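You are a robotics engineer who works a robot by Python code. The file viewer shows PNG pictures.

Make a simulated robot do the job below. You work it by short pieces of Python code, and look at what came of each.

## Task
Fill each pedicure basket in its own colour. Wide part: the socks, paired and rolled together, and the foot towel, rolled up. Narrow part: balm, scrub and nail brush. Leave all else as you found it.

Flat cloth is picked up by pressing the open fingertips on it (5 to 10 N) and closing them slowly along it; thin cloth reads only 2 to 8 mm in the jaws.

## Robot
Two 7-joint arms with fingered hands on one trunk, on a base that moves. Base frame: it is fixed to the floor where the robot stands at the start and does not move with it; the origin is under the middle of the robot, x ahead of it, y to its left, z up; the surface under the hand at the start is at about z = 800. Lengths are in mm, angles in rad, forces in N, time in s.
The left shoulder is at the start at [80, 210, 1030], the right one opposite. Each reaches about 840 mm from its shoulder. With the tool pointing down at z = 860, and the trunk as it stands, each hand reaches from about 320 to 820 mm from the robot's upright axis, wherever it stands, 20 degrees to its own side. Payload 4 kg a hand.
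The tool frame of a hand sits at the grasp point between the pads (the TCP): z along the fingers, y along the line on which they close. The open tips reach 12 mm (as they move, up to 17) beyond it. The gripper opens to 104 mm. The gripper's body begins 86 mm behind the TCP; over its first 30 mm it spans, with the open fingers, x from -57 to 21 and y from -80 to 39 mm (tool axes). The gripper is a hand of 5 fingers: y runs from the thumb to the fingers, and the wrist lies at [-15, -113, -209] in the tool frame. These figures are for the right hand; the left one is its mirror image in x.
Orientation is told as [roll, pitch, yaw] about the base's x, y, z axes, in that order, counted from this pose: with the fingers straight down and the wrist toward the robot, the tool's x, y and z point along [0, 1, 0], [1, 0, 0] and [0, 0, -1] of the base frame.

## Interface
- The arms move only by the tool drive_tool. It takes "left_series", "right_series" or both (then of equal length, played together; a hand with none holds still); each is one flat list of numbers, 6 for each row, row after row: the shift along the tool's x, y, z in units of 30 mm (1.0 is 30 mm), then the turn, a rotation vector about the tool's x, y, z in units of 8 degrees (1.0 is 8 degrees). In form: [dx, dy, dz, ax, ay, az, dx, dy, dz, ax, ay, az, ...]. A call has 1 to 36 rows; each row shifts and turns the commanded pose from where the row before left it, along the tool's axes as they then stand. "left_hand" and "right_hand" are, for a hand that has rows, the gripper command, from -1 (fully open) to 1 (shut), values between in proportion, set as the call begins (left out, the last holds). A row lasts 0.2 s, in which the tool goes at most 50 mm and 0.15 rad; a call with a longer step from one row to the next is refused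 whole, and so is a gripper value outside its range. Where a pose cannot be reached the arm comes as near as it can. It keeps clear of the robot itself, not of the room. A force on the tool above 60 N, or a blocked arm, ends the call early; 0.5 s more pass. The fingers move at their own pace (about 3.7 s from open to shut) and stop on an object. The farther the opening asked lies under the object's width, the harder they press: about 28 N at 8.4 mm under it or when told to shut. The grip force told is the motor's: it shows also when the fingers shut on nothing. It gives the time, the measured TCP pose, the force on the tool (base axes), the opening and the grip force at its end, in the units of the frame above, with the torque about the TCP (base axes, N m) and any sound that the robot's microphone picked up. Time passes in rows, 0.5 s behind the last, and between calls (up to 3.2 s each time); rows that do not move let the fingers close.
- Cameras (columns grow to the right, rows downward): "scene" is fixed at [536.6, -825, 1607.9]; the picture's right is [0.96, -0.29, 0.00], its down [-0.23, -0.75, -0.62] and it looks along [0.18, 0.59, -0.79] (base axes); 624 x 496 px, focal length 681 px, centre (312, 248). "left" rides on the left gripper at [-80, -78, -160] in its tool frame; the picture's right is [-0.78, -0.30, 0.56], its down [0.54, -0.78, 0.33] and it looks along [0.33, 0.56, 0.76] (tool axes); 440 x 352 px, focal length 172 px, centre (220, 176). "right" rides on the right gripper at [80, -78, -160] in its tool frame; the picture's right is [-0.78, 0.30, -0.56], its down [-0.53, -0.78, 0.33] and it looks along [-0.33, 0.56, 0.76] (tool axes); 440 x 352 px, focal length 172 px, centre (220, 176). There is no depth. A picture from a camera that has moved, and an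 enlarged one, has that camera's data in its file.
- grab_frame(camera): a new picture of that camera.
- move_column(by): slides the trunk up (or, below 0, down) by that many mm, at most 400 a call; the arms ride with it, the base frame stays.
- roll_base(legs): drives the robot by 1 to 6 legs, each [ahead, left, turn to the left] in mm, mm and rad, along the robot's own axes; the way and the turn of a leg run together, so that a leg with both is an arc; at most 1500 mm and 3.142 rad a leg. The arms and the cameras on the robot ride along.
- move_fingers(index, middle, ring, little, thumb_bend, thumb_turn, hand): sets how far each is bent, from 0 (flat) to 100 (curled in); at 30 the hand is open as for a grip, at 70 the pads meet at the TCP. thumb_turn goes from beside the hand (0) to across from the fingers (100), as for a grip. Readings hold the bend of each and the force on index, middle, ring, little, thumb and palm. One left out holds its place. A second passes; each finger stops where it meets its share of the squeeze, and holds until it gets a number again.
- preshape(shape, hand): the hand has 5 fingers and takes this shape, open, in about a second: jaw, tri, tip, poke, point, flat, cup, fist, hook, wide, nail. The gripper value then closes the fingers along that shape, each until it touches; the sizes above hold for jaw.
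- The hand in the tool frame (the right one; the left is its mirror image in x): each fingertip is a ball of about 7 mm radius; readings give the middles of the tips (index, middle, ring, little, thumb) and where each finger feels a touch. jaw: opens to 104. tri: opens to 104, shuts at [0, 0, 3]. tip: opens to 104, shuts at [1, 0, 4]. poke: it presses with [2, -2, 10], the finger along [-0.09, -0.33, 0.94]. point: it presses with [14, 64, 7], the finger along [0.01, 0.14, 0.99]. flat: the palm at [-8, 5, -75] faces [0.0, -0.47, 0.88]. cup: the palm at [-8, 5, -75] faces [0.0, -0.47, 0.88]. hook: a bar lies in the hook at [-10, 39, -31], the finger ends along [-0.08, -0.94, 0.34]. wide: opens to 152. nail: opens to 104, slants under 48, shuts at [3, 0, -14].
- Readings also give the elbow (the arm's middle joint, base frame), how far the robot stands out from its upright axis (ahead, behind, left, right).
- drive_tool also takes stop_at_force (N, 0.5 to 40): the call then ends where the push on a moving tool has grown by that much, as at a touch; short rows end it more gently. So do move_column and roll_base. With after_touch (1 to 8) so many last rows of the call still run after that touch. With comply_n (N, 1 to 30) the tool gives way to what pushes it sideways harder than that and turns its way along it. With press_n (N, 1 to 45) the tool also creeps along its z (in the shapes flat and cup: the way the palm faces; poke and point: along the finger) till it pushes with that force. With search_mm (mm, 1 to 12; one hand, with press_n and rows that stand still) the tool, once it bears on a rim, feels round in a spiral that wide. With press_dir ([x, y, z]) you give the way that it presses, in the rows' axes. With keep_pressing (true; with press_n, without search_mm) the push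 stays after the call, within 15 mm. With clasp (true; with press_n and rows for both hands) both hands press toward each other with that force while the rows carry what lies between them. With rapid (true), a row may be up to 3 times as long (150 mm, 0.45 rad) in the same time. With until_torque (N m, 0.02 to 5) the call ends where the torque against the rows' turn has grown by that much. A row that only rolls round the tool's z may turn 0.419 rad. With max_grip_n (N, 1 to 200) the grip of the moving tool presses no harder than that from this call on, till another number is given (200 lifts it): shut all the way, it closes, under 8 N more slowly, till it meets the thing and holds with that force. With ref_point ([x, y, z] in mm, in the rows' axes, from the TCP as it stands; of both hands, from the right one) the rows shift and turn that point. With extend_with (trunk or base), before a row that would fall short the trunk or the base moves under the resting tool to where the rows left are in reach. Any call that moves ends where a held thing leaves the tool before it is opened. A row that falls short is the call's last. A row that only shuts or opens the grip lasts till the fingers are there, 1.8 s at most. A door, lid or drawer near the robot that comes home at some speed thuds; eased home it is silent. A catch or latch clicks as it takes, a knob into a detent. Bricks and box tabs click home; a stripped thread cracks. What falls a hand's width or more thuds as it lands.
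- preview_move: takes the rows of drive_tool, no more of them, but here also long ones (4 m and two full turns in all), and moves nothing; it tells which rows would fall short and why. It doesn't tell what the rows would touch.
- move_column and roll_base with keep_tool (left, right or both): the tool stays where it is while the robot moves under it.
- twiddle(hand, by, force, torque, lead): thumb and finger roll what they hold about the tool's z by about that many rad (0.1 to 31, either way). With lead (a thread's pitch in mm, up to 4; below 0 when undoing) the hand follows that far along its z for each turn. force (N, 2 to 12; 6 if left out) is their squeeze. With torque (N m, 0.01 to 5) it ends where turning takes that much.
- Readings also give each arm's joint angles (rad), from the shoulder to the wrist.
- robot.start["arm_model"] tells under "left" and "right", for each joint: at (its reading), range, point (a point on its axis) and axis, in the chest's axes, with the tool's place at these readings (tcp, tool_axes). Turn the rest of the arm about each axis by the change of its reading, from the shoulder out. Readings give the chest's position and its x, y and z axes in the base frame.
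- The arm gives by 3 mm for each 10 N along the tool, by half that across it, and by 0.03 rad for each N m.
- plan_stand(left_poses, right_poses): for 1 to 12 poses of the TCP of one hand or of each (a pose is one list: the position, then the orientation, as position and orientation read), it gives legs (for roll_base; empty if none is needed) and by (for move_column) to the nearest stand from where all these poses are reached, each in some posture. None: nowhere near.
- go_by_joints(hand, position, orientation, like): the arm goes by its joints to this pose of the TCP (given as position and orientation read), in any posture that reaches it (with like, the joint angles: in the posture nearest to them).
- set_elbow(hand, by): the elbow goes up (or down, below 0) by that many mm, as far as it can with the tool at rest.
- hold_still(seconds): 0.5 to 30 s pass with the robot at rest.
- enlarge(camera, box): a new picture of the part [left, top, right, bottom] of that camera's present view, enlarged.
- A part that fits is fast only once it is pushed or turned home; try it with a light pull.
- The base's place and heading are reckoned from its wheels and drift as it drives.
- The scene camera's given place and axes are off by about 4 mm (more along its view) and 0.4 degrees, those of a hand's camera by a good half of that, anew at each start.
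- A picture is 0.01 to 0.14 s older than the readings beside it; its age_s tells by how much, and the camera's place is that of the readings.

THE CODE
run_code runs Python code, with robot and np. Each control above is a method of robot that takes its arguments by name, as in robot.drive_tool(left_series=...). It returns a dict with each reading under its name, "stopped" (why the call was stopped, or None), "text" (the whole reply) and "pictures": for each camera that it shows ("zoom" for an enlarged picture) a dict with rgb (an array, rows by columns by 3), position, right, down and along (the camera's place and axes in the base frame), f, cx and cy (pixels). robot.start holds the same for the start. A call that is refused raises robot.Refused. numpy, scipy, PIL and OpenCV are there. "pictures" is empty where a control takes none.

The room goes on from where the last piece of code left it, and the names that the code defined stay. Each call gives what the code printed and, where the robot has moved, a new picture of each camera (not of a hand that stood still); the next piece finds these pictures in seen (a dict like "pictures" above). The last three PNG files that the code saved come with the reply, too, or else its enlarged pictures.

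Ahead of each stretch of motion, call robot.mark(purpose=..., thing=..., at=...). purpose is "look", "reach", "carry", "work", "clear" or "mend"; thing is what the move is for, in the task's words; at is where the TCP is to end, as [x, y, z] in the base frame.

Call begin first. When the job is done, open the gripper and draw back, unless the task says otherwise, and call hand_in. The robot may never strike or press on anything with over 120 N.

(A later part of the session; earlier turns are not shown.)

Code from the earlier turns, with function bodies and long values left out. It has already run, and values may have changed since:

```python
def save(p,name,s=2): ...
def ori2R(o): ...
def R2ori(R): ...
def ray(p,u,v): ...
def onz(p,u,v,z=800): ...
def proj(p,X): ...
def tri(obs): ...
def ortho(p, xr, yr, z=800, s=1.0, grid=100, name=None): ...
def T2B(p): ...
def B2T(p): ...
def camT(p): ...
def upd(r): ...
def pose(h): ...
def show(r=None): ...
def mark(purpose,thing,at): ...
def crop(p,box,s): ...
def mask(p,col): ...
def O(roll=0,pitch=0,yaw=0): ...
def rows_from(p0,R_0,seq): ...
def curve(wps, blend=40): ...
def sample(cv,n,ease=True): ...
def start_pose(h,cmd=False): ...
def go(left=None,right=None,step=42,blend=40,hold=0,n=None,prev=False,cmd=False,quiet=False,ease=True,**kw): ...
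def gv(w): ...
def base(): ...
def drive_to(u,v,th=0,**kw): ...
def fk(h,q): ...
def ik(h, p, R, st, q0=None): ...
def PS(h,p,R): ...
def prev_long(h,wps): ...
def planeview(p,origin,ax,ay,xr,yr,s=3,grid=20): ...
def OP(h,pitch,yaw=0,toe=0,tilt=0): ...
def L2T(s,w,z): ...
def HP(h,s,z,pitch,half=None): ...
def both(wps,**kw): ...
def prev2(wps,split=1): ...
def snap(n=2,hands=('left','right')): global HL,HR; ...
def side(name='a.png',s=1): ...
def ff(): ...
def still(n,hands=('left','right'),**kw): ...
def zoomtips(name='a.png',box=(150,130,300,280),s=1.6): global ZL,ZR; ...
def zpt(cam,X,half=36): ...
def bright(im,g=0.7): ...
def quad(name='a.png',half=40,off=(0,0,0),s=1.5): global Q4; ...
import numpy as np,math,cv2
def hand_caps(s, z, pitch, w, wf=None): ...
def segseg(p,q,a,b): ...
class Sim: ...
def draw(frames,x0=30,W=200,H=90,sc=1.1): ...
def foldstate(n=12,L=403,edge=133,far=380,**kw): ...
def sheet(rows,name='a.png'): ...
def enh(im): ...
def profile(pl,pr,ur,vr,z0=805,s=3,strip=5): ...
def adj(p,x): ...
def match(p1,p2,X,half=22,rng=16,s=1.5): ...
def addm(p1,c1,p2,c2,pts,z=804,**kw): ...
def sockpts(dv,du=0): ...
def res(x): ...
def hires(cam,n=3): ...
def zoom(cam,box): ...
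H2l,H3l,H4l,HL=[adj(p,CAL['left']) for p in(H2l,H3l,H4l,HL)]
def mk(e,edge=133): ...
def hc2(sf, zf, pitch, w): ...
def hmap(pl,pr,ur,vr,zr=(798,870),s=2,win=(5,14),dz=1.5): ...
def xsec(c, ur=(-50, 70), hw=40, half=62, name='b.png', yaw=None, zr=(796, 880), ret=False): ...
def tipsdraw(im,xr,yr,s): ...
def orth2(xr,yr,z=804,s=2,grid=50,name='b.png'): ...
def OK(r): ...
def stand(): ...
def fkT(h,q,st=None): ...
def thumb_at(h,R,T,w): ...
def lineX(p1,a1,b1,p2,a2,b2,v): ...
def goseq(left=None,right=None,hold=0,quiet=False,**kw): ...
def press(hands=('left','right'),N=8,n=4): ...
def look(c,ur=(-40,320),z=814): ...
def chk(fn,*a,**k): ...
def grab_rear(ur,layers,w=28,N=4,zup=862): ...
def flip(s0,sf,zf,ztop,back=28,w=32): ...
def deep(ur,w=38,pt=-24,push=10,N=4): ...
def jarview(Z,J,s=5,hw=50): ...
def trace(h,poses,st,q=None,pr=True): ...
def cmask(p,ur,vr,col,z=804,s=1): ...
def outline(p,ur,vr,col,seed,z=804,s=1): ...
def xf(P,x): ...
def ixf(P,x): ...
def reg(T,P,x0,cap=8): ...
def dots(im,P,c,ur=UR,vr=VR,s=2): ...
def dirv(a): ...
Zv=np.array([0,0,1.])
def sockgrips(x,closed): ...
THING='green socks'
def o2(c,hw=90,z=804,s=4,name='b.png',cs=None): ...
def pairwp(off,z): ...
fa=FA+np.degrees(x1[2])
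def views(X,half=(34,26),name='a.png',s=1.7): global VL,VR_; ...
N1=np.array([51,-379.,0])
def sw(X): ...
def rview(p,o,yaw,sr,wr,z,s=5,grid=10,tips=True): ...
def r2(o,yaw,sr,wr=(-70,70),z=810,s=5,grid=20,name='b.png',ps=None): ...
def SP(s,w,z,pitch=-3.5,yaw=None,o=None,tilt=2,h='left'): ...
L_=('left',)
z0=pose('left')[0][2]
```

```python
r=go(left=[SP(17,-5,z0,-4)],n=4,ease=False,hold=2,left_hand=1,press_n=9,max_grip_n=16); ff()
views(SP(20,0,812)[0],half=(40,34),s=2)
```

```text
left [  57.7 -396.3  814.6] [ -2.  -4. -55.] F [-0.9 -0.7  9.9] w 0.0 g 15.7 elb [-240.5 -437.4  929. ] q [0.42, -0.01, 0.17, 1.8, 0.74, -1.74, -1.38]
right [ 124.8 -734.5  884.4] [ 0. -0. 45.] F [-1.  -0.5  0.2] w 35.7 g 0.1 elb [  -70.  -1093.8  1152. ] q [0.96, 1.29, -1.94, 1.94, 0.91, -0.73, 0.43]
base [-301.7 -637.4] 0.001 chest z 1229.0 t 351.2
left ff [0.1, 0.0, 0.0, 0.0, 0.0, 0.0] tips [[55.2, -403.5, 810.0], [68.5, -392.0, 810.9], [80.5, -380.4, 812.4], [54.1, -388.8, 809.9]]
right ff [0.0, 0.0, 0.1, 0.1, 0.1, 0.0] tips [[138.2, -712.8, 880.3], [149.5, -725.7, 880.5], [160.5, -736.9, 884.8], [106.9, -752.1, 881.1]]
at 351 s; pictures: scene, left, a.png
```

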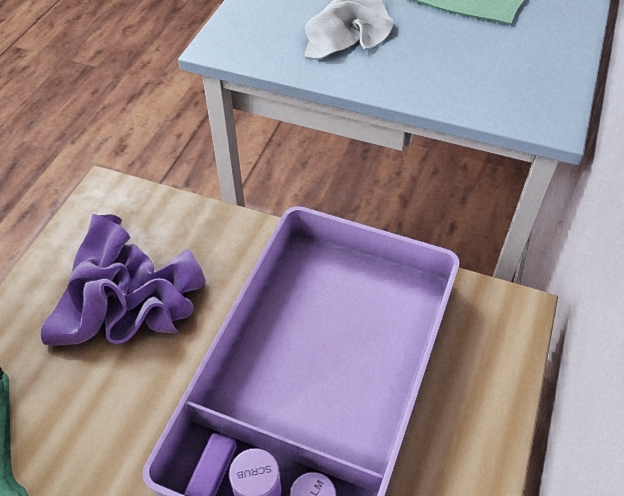

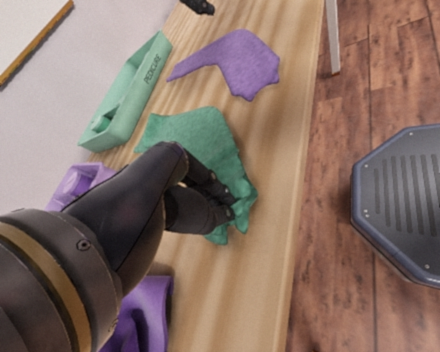

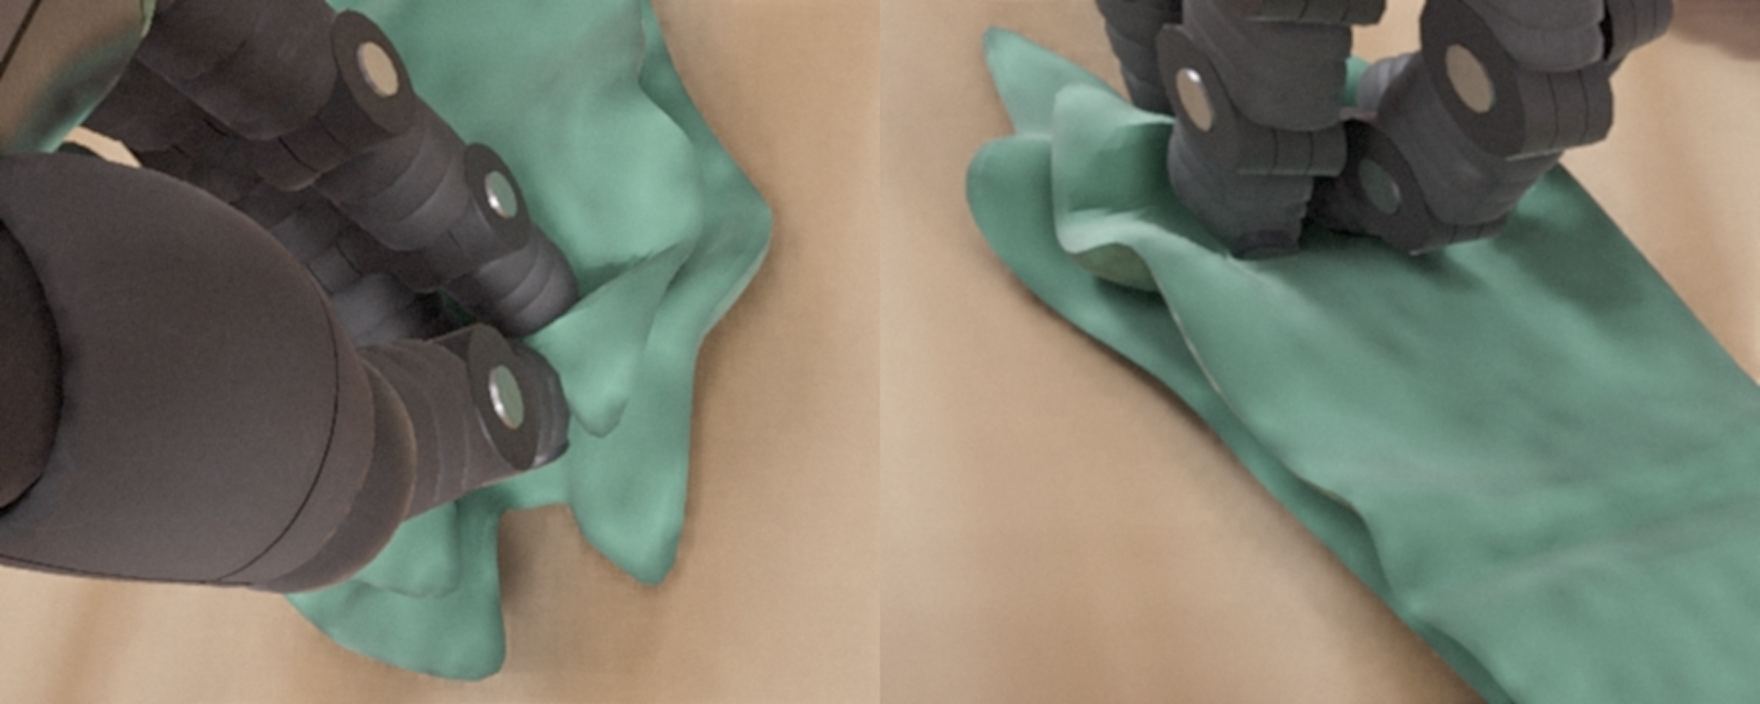

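```python
wp=[SP(26,-5,842,4),SP(48,-5,850,18),SP(64,-5,840,28),SP(68,-5,830,30)]
chk(go,left=wp,step=16,blend=10)
mark('work',THING,wp[-1][0])
OK(go(left=wp,step=16,blend=10,hold=1))
views(SP(60,0,815)[0],half=(45,34),s=2)
```

```text
left [  86.  -437.5  826.1] [ -2.  30. -54.] F [-2.5  1.2  1.4] w 0.0 g 16.1 elb [-163.9 -416.4  934. ] q [0.1, 0.26, -0.14, 1.69, 0.16, -1.9, -0.84]
right [ 124.9 -734.5  884.5] [ 0. -0. 45.] F [-0.9 -0.7  0.6] w 35.7 g 0.1 elb [  -70.8 -1094.4  1152. ] q [0.96, 1.29, -1.94, 1.94, 0.9, -0.74, 0.43]
base [-301.7 -637.4] 0.001 chest z 1229.0 t 354.4
at 354 s; pictures: scene, left, a.png
```

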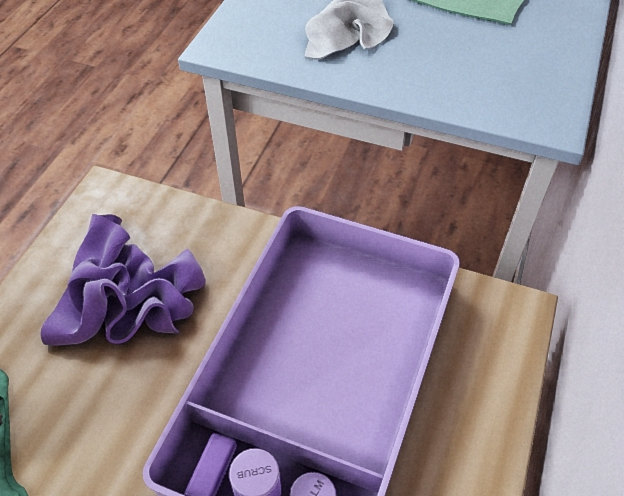

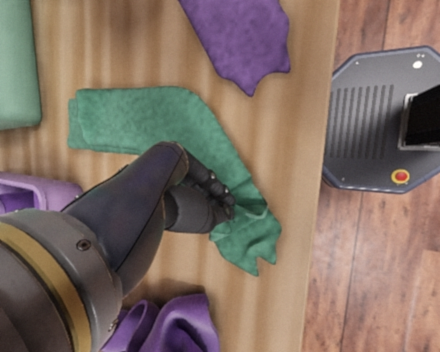

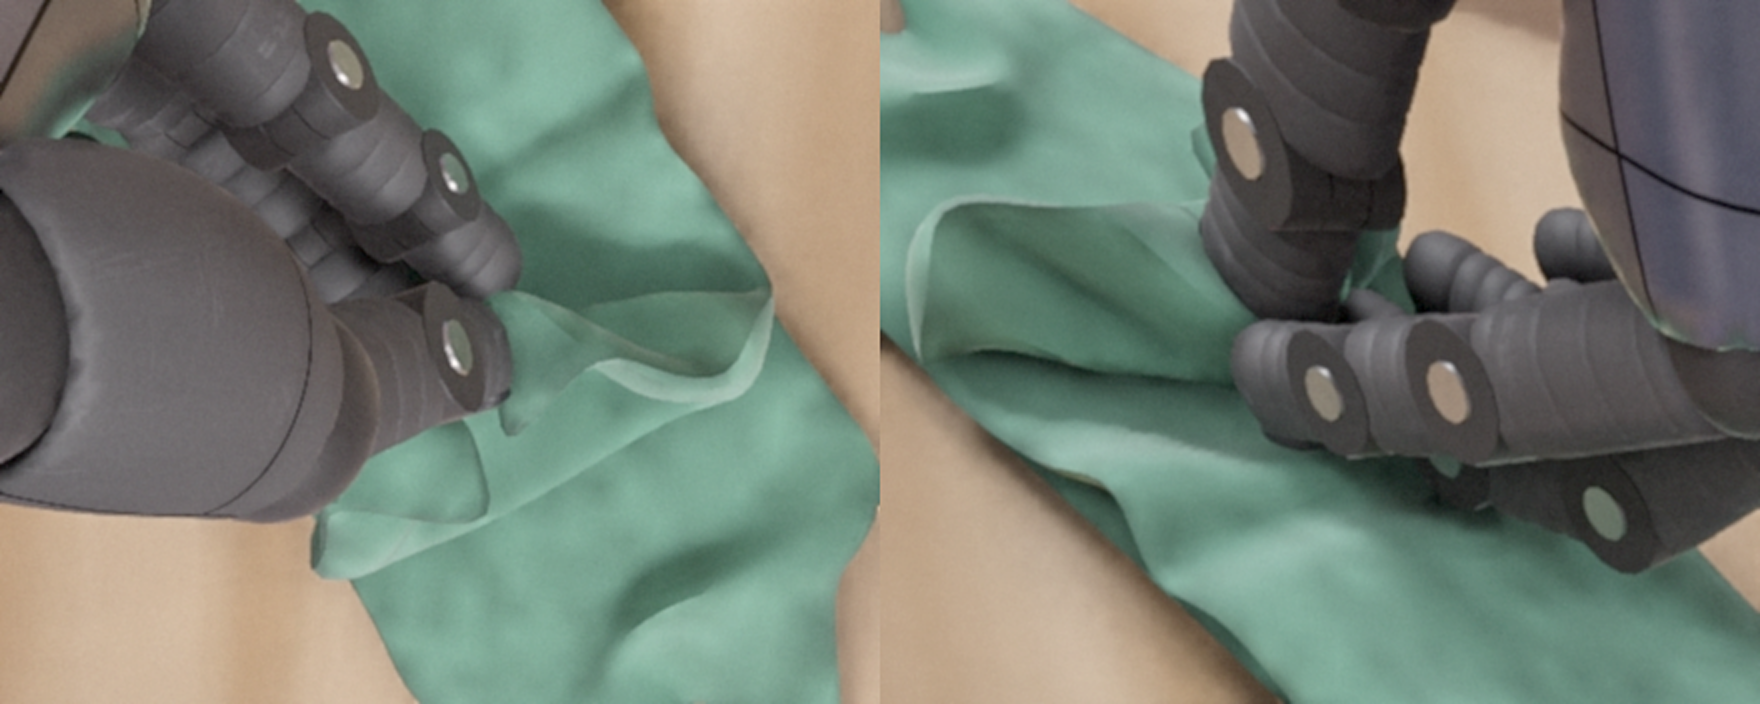

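```python
OK(go(left=[SP(73,-5,828,30)],n=1,hold=2,left_hand=gv(16),quiet=True))
wp=[SP(88,-5,846,26),SP(60,-5,866,10),SP(5,-5,848,-4)]
chk(go,left=wp,step=24,blend=14)
OK(go(left=wp,step=24,blend=14,hold=1,left_hand=gv(28)))
snap(3); r2(N1,fa,(-50,130),z=805); views(SP(50,0,808)[0],half=(55,42),s=2)
```

```text
left [  49.5 -385.7  848.1] [ -2.  -4. -54.] F [-0.1 -0.6  1.1] w 27.8 g 0.0 elb [-229.3 -434.   929. ] q [0.43, 0.03, 0.21, 1.89, 0.75, -1.87, -1.33]
right [ 125.  -734.3  884.4] [ 0. -0. 45.] F [-0.9 -0.7  0.5] w 35.7 g 0.0 elb [  -70.8 -1094.4  1152. ] q [0.96, 1.29, -1.94, 1.94, 0.9, -0.73, 0.43]
base [-301.7 -637.4] 0.001 chest z 1229.0 t 357.9
at 358 s; pictures: scene, left, b.png, a.png
```

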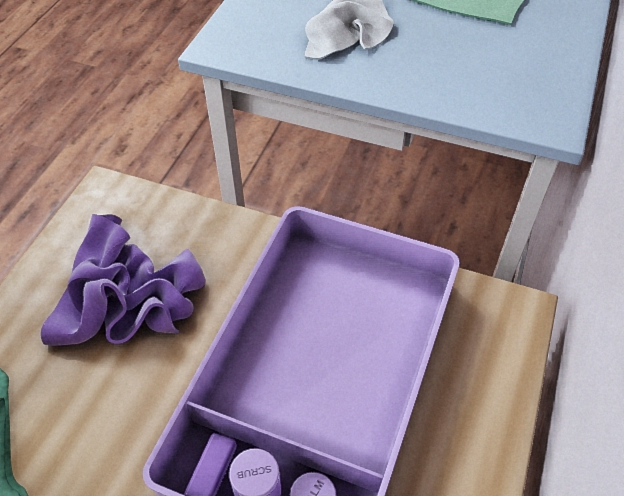

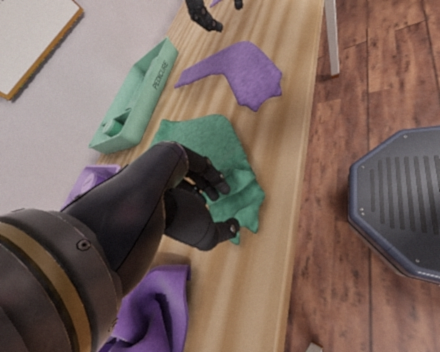

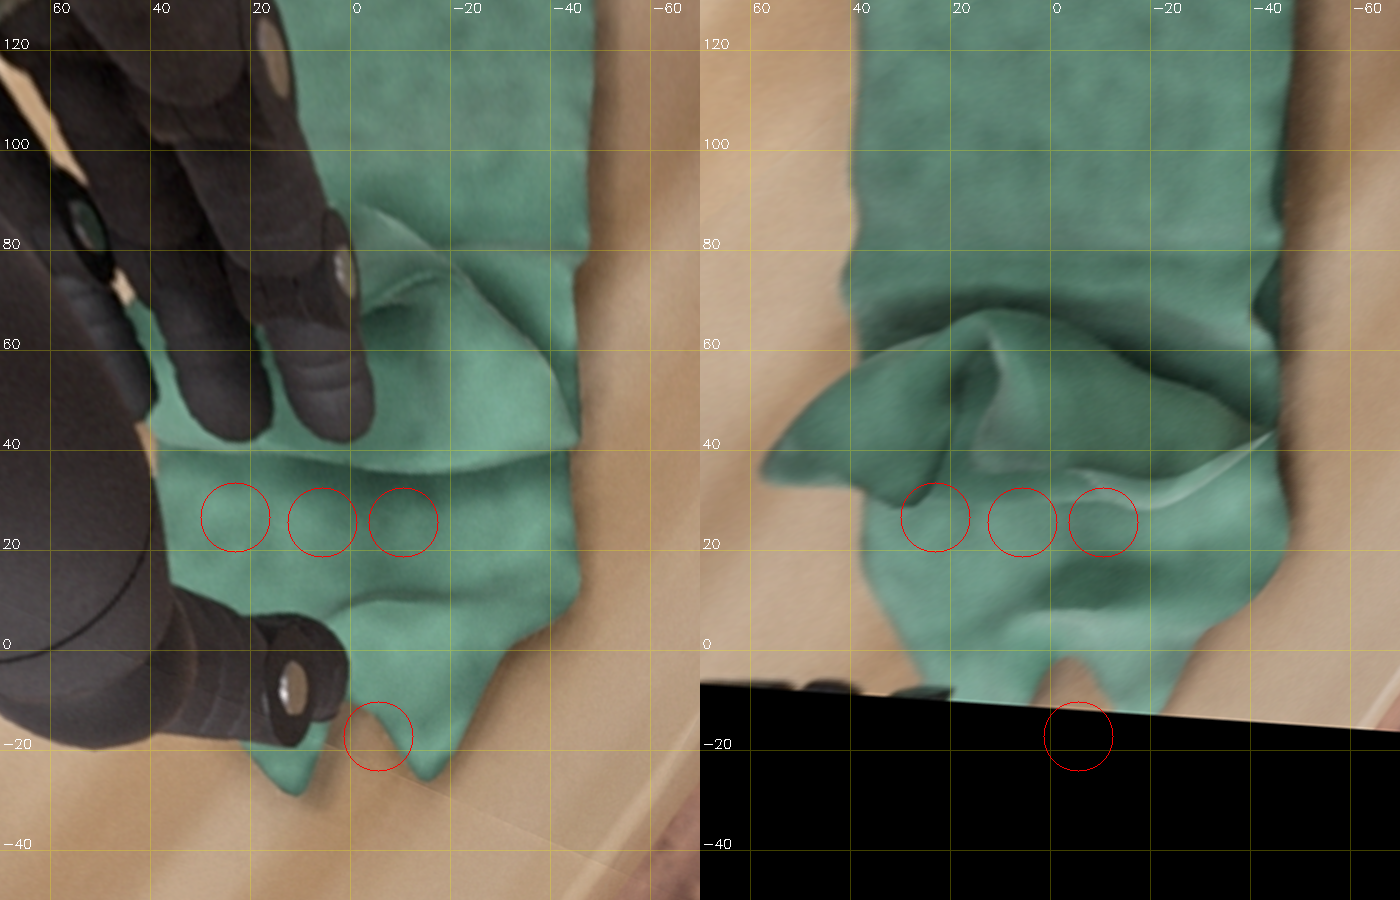

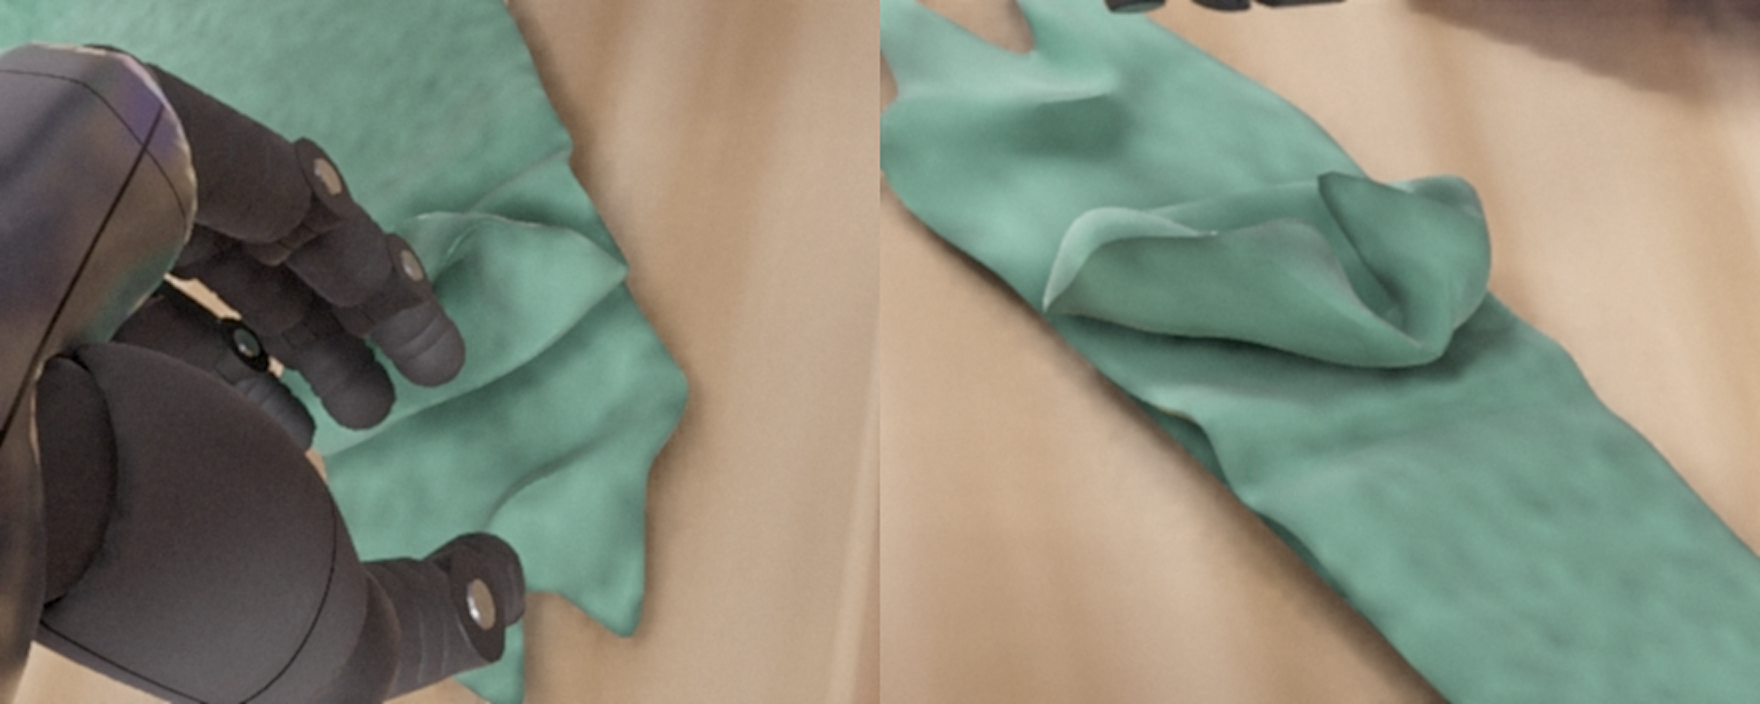

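```python
mark('work',THING,SP(18,-8,814)[0])
OK(go(left=[SP(6,-8,818,-3.5)],step=16,hold=1,left_hand=gv(24),quiet=True))
press(L_,N=8); ff(); z0=pose('left')[0][2]
r=go(left=[SP(17,-8,z0,-3.5)],n=4,ease=False,hold=2,left_hand=1,press_n=9,max_grip_n=16); ff()
OK(go(left=[SP(20,-7,830,0),SP(32,-6,846,10)],step=14,blend=8,hold=1))
views(SP(35,0,820)[0],half=(48,38),s=2)
```

```text
left ff [0.0, 0.0, 0.0, 0.0, 0.0, 0.0] tips [[55.0, -408.2, 810.0], [67.4, -398.7, 810.1], [82.8, -388.5, 814.0], [37.2, -373.3, 809.6]]
right ff [0.0, 0.0, 0.0, 0.0, 0.1, 0.0] tips [[138.1, -712.9, 880.2], [149.5, -725.7, 880.4], [160.4, -737.0, 884.7], [106.8, -752.1, 881.0]]
left [  54.7 -397.7  813.9] [ -2.  -4. -54.] F [-1.3  0.5  9.2] w 0.0 g 16.4 elb [-243.5 -438.4  930. ] q [0.4, -0.02, 0.18, 1.81, 0.73, -1.74, -1.37]
right [ 124.7 -734.7  884.5] [ 0. -0. 45.] F [-0.4 -0.7  0.5] w 35.7 g 0.0 elb [  -70.  -1093.8  1152. ] q [0.96, 1.29, -1.94, 1.94, 0.91, -0.73, 0.43]
base [-301.7 -637.4] 0.001 chest z 1229.0 t 361.5
left ff [0.0, 0.0, 0.0, 0.0, 0.3, 0.1] tips [[52.1, -405.3, 809.8], [66.6, -395.4, 809.2], [78.2, -381.5, 811.8], [49.7, -389.9, 809.3]]
right ff [0.0, 0.1, 0.1, 0.1, 0.1, 0.0] tips [[138.1, -713.0, 880.4], [149.4, -725.9, 880.6], [160.4, -737.1, 884.9], [106.8, -752.3, 881.2]]
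left [  64.2 -408.2  842.5] [ -2.  10. -54.] F [-2.4 -0.2 -0.9] w 0.0 g 15.9 elb [-213.7 -424.9  929. ] q [0.29, 0.09, 0.06, 1.9, 0.48, -1.84, -1.11]
right [ 124.9 -734.4  884.5] [ 0. -0. 45.] F [-0.5 -0.5  0.8] w 35.7 g 0.0 elb [  -70.8 -1094.4  1152. ] q [0.96, 1.29, -1.94, 1.94, 0.9, -0.74, 0.43]
base [-301.7 -637.4] 0.001 chest z 1229.0 t 363.5
at 364 s; pictures: scene, left, a.png
```

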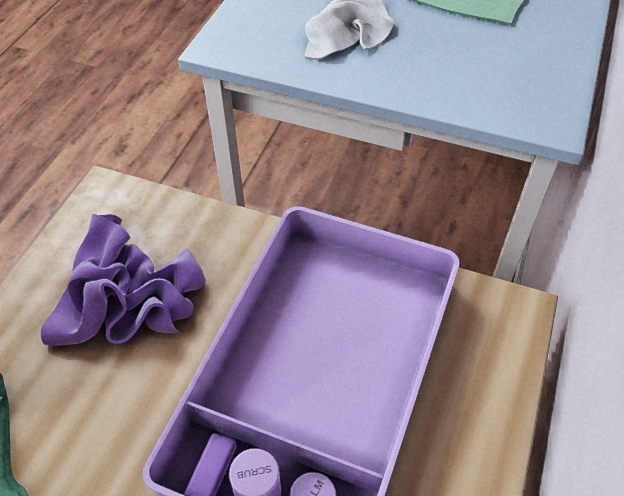

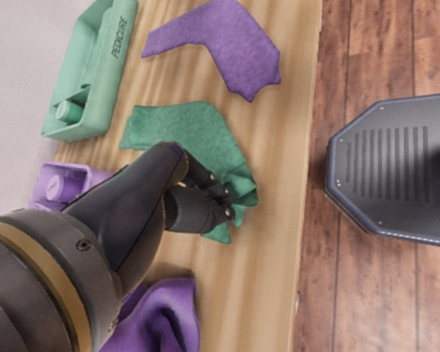

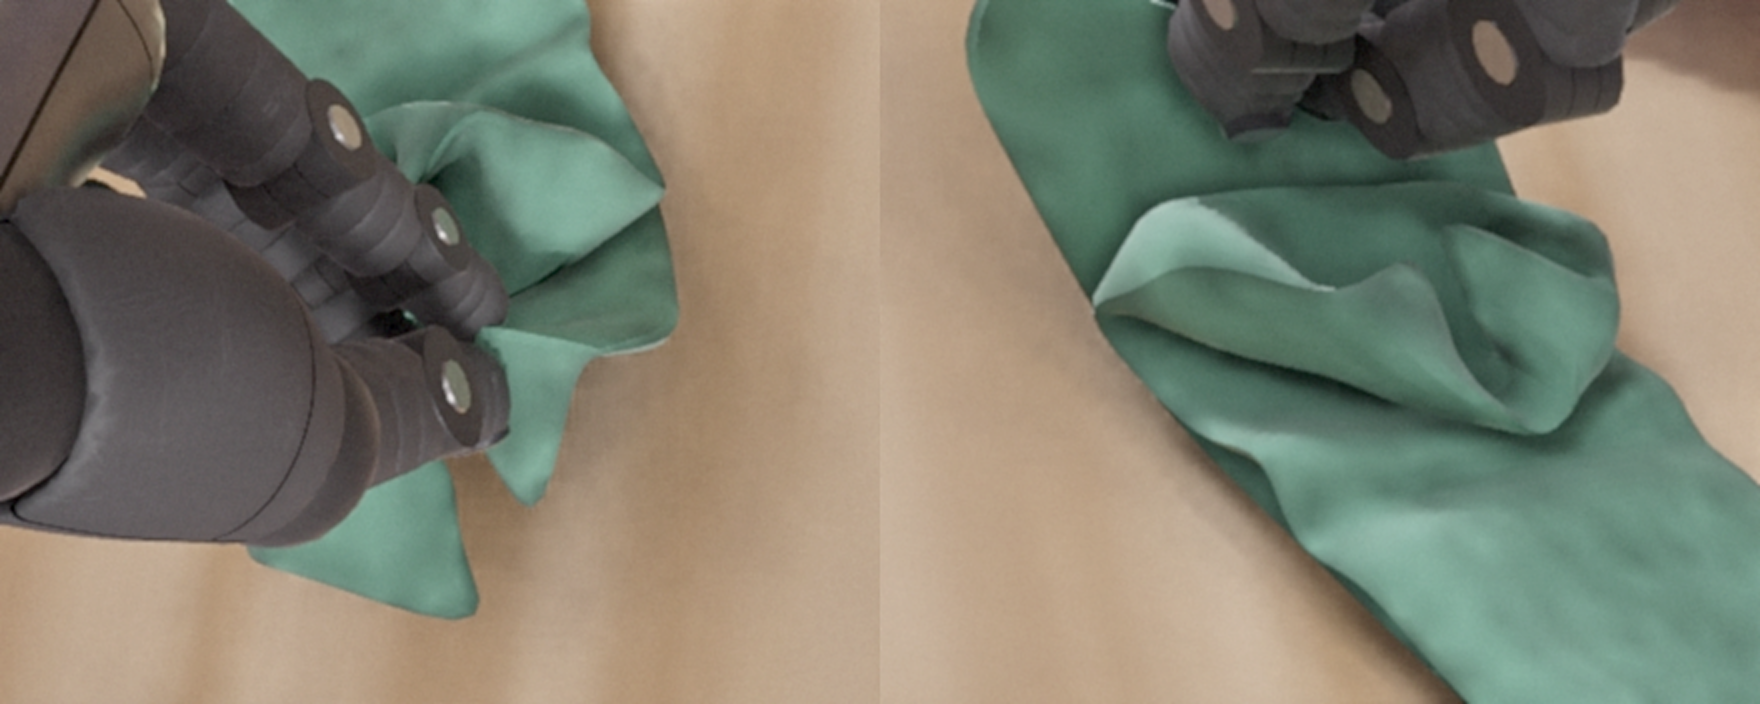

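```python
wp=[SP(55,-5,852,20),SP(74,-5,846,26),SP(80,-5,836,26)]
chk(go,left=wp,step=14,blend=10)
mark('work',THING,wp[-1][0])
OK(go(left=wp,step=14,blend=10,hold=1))
views(SP(70,0,818)[0],half=(48,36),s=2); snap(3); r2(N1,fa,(0,140),z=812)
```

```text
left [  93.2 -446.7  835.8] [ -2.  26. -55.] F [-3.3 -0.1  1.3] w 0.0 g 15.6 elb [-162.7 -418.   934. ] q [0.1, 0.27, -0.11, 1.72, 0.21, -1.89, -0.84]
right [ 124.9 -734.5  884.4] [ 0. -0. 45.] F [-0.5 -0.5  0.8] w 35.7 g 0.0 elb [  -70.8 -1094.4  1152. ] q [0.96, 1.29, -1.94, 1.94, 0.9, -0.74, 0.43]
base [-301.7 -637.4] 0.001 chest z 1229.0 t 365.6
at 366 s; pictures: scene, left, a.png, b.png
```

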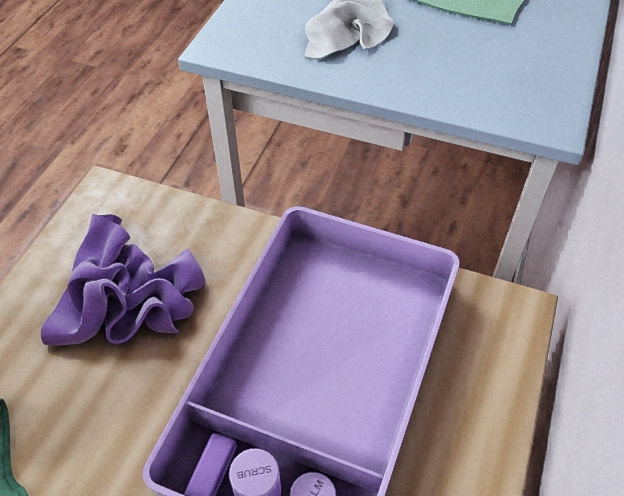

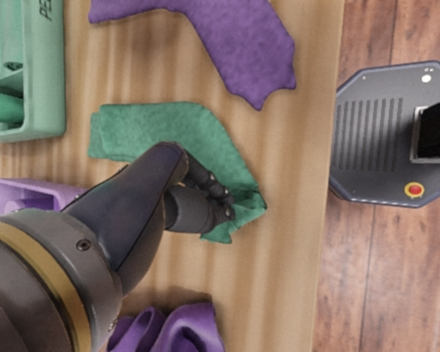

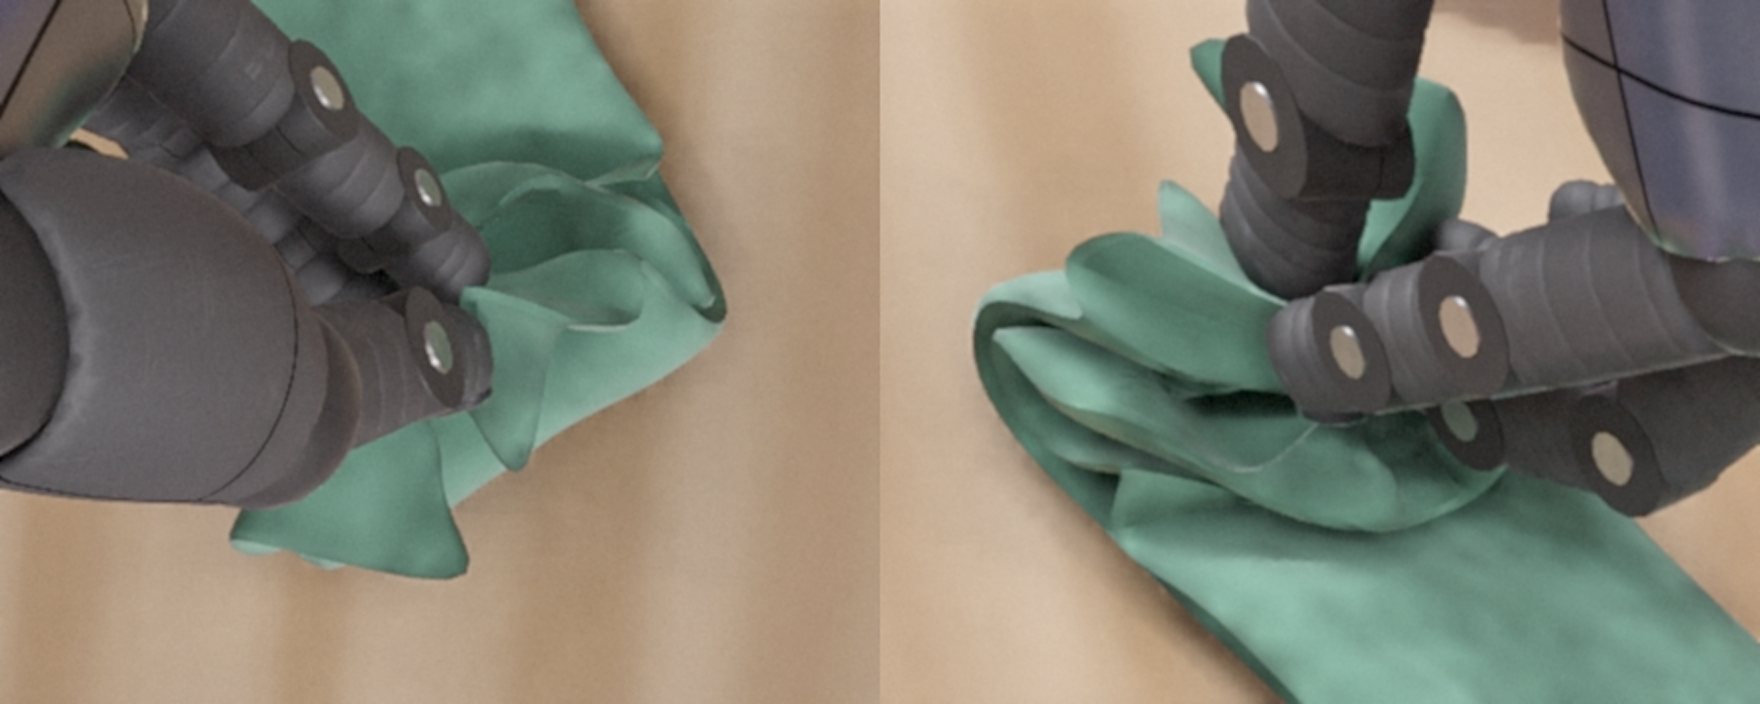

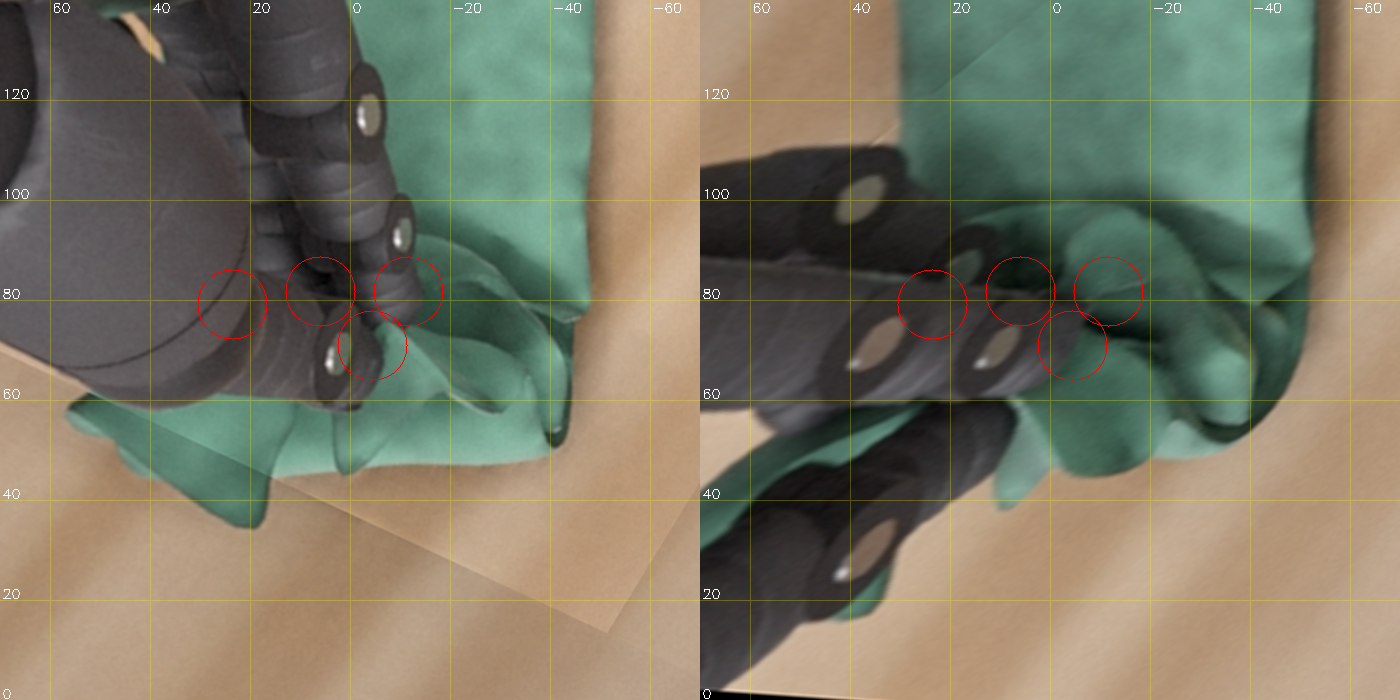

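```python
OK(go(left=[SP(92,-6,835,27),SP(101,-6,829,27)],step=10,blend=6,quiet=True))
OK(go(left=[SP(105,-6,829,25)],n=1,hold=2,left_hand=gv(15),quiet=True))
wp=[SP(125,-4,829,10),SP(142,-4,834,6),SP(130,-6,868,0),SP(72,-8,866,-14)]
chk(go,left=wp,step=20,blend=12)
OK(go(left=wp,step=20,blend=12,hold=1,left_hand=gv(26)))
snap(3); r2(N1,fa,(20,180),z=812); views(SP(85,0,812)[0],half=(55,40),s=2)
```

```text
left [  86.7 -442.2  865.5] [ -2. -14. -55.] F [-1.  -0.6 -0.8] w 26.6 g 0.0 elb [-235.7 -433.8  929. ] q [0.33, 0.01, 0.18, 1.87, 0.9, -1.7, -1.24]
right [ 124.9 -734.4  884.4] [ 0. -0. 45.] F [-0.5 -0.5  0.8] w 35.7 g 0.2 elb [  -70.8 -1094.4  1152. ] q [0.96, 1.29, -1.94, 1.94, 0.9, -0.73, 0.43]
base [-301.7 -637.4] 0.001 chest z 1229.0 t 371.4
at 372 s; pictures: scene, left, b.png, a.png
```

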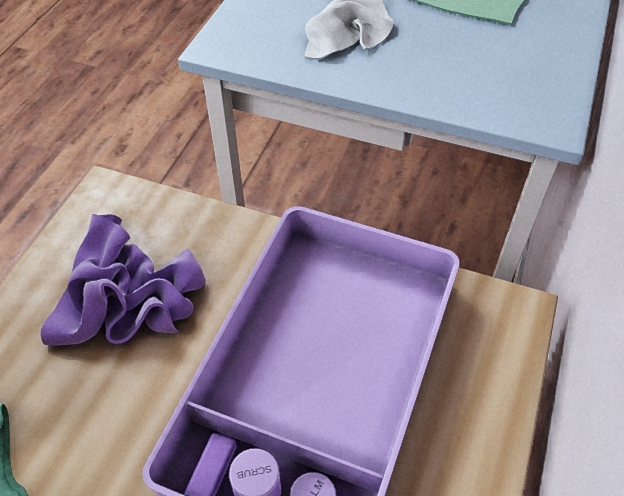

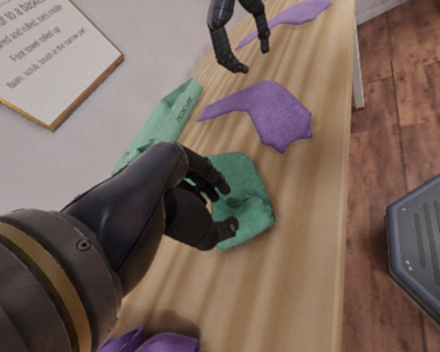

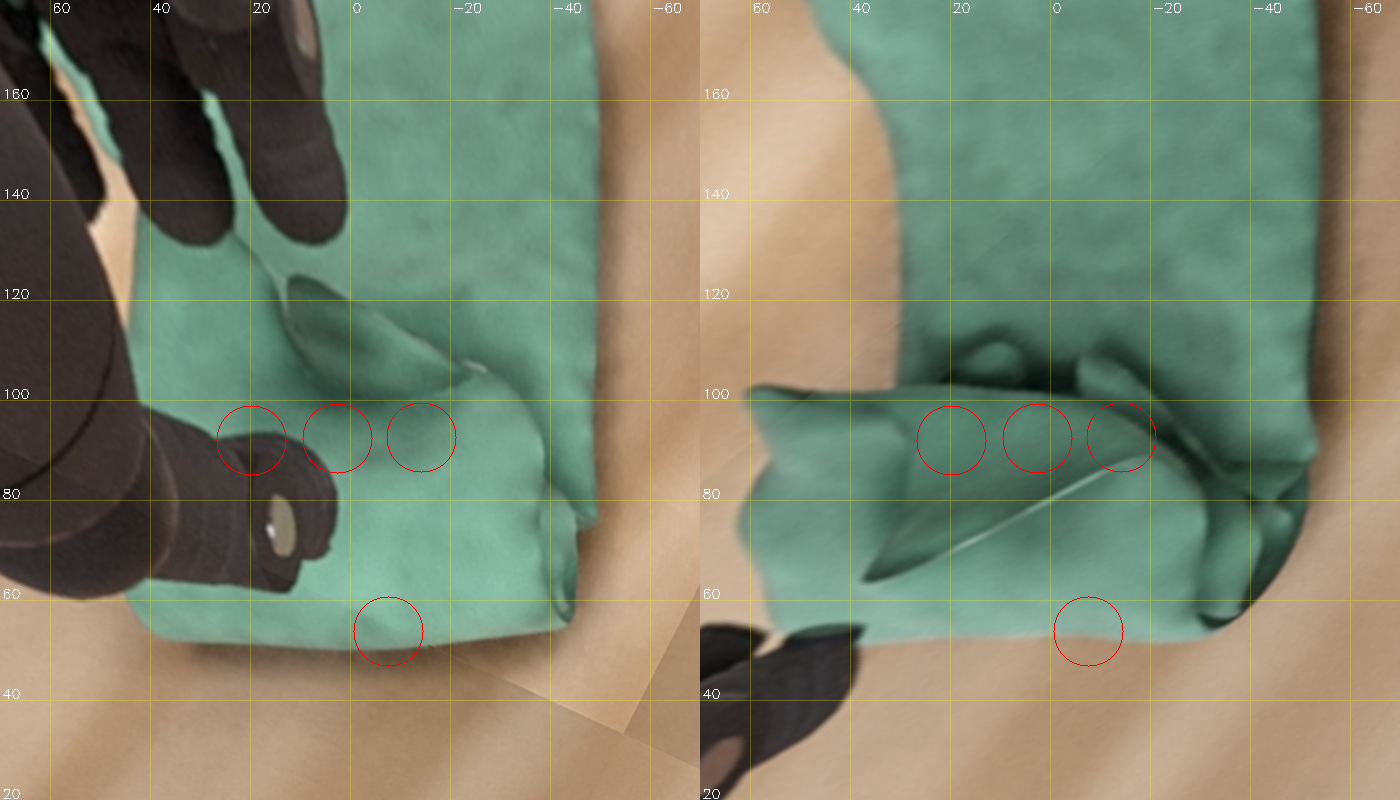

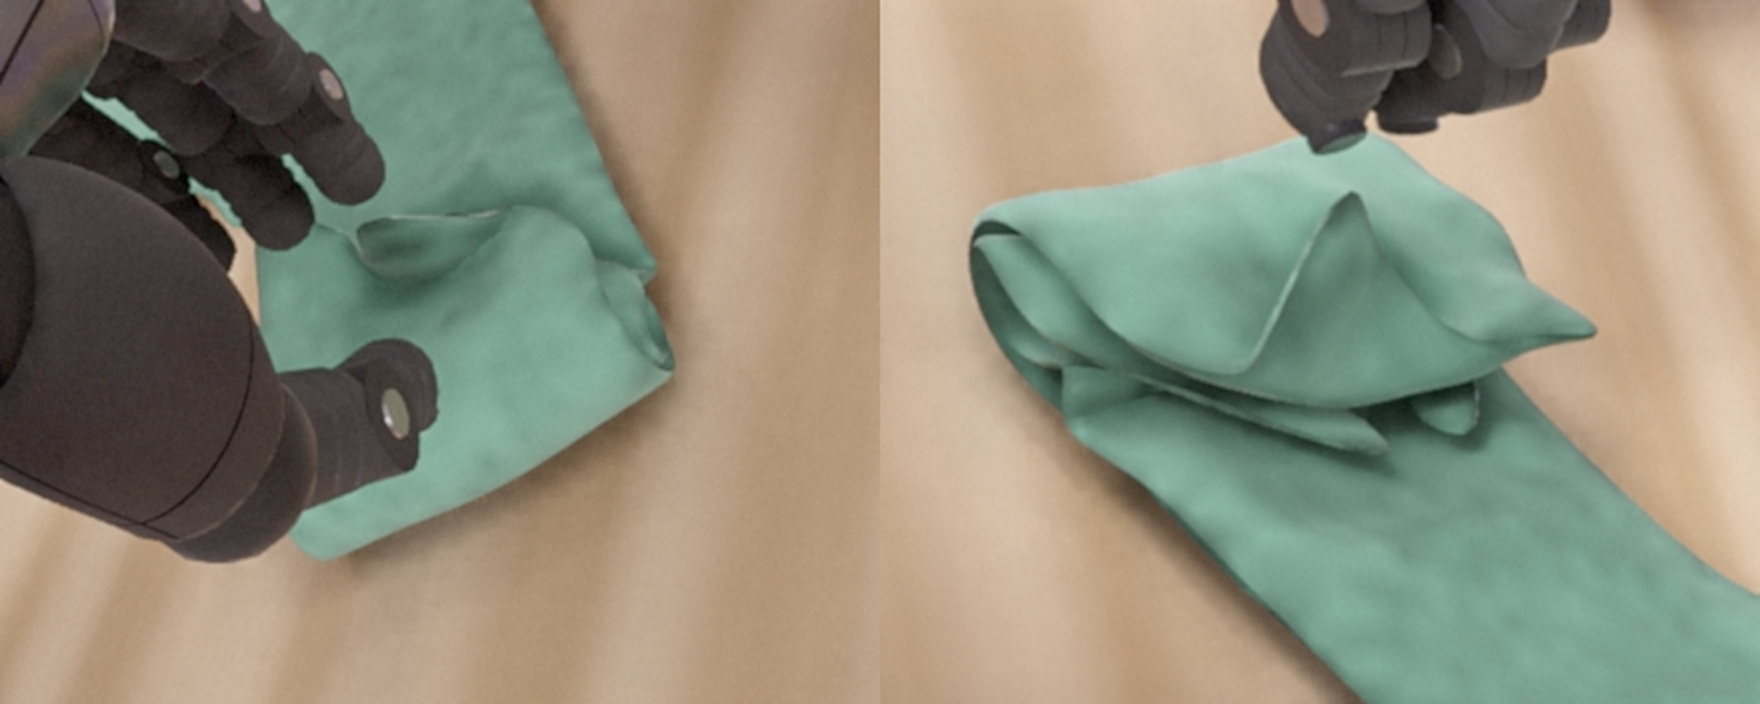

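```python
def rear1(o,yaw,w=26,pt=-20,push=12,N=4,lat=-6,h='left'):
    # o: middle of the rear crease
    a=np.radians(-pt); s=-11+(w/2+8)*np.cos(a)-3*np.sin(a); z=810.3+(w/2+8)*np.sin(a)+3*np.cos(a)
    P=lambda s,z,p: SP(s,lat,z,p,yaw,o,h=h)
    wp=[P(s-2,z+26,pt+2),P(s,z+1,pt)]; chk(go,**{h:wp},step=22,blend=8)
    mark('work',THING,wp[-1][0])
    OK(go(**{h:wp,h+'_hand':gv(w)},step=22,blend=8,hold=1,quiet=True))
    press((h,),N=N,n=3); ff(); z0=pose(h)[0][2]
    go(**{h:[P(s+push,z0-1.5,pt)],h+'_hand':1},n=int(w/5.6),ease=False,hold=2,press_n=N,max_grip_n=16); ff(); return s+push
o_=SP(51,-2,0)[0]
s0=rear1(o_,fa)
OK(go(left=[SP(s0+4,-6,835,-14,fa,o_),SP(s0+18,-6,850,-4,fa,o_)],step=14,blend=8,hold=1))
views(SP(85,0,822)[0],half=(55,40),s=2)
```

```text
left ff [0.0, 0.0, 0.0, 0.0, 2.9, 0.1] tips [[85.6, -451.9, 823.2], [99.2, -442.1, 821.5], [112.8, -431.6, 824.4], [68.9, -417.6, 809.6]]
right ff [0.0, 0.0, 0.0, 0.1, 0.0, 0.1] tips [[138.2, -712.7, 880.4], [149.6, -725.5, 880.6], [160.5, -736.8, 884.9], [106.9, -751.9, 881.2]]
left [  85.6 -441.5  818.6] [ -2. -20. -55.] F [-0.5 -1.   5.4] w 0.0 g 15.4 elb [-252.5 -441.4  930. ] q [0.36, -0.05, 0.21, 1.7, 1.01, -1.6, -1.45]
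right [ 124.7 -734.8  884.4] [ 0. -0. 45.] F [-0.5 -0.5  0.9] w 35.7 g 0.0 elb [  -70.8 -1094.3  1152. ] q [0.96, 1.29, -1.94, 1.94, 0.9, -0.73, 0.43]
base [-301.7 -637.4] 0.001 chest z 1229.0 t 375.9
left ff [0.0, 0.0, 0.0, 0.0, 0.0, 0.0] tips [[82.6, -450.0, 817.0], [98.4, -440.3, 815.7], [108.8, -426.8, 817.2], [81.6, -435.6, 811.4]]
right ff [0.0, 0.1, 0.0, 0.0, 0.1, 0.0] tips [[138.2, -713.1, 880.3], [149.5, -725.9, 880.5], [160.5, -737.2, 884.8], [106.9, -752.4, 881.1]]
left [  95.9 -455.6  847.5] [ -2.  -4. -54.] F [-0.2 -0.6 -0.7] w 0.0 g 16.1 elb [-224.1 -427.6  928. ] q [0.24, 0.06, 0.09, 1.86, 0.69, -1.67, -1.11]
right [ 125.  -734.4  884.4] [ 0. -0. 45.] F [-0.5 -0.5  0.8] w 35.7 g 0.1 elb [  -70.8 -1094.3  1152. ] q [0.96, 1.29, -1.94, 1.94, 0.9, -0.74, 0.43]
base [-301.7 -637.4] 0.001 chest z 1229.0 t 378.2
at 378 s; pictures: scene, left, a.png
```

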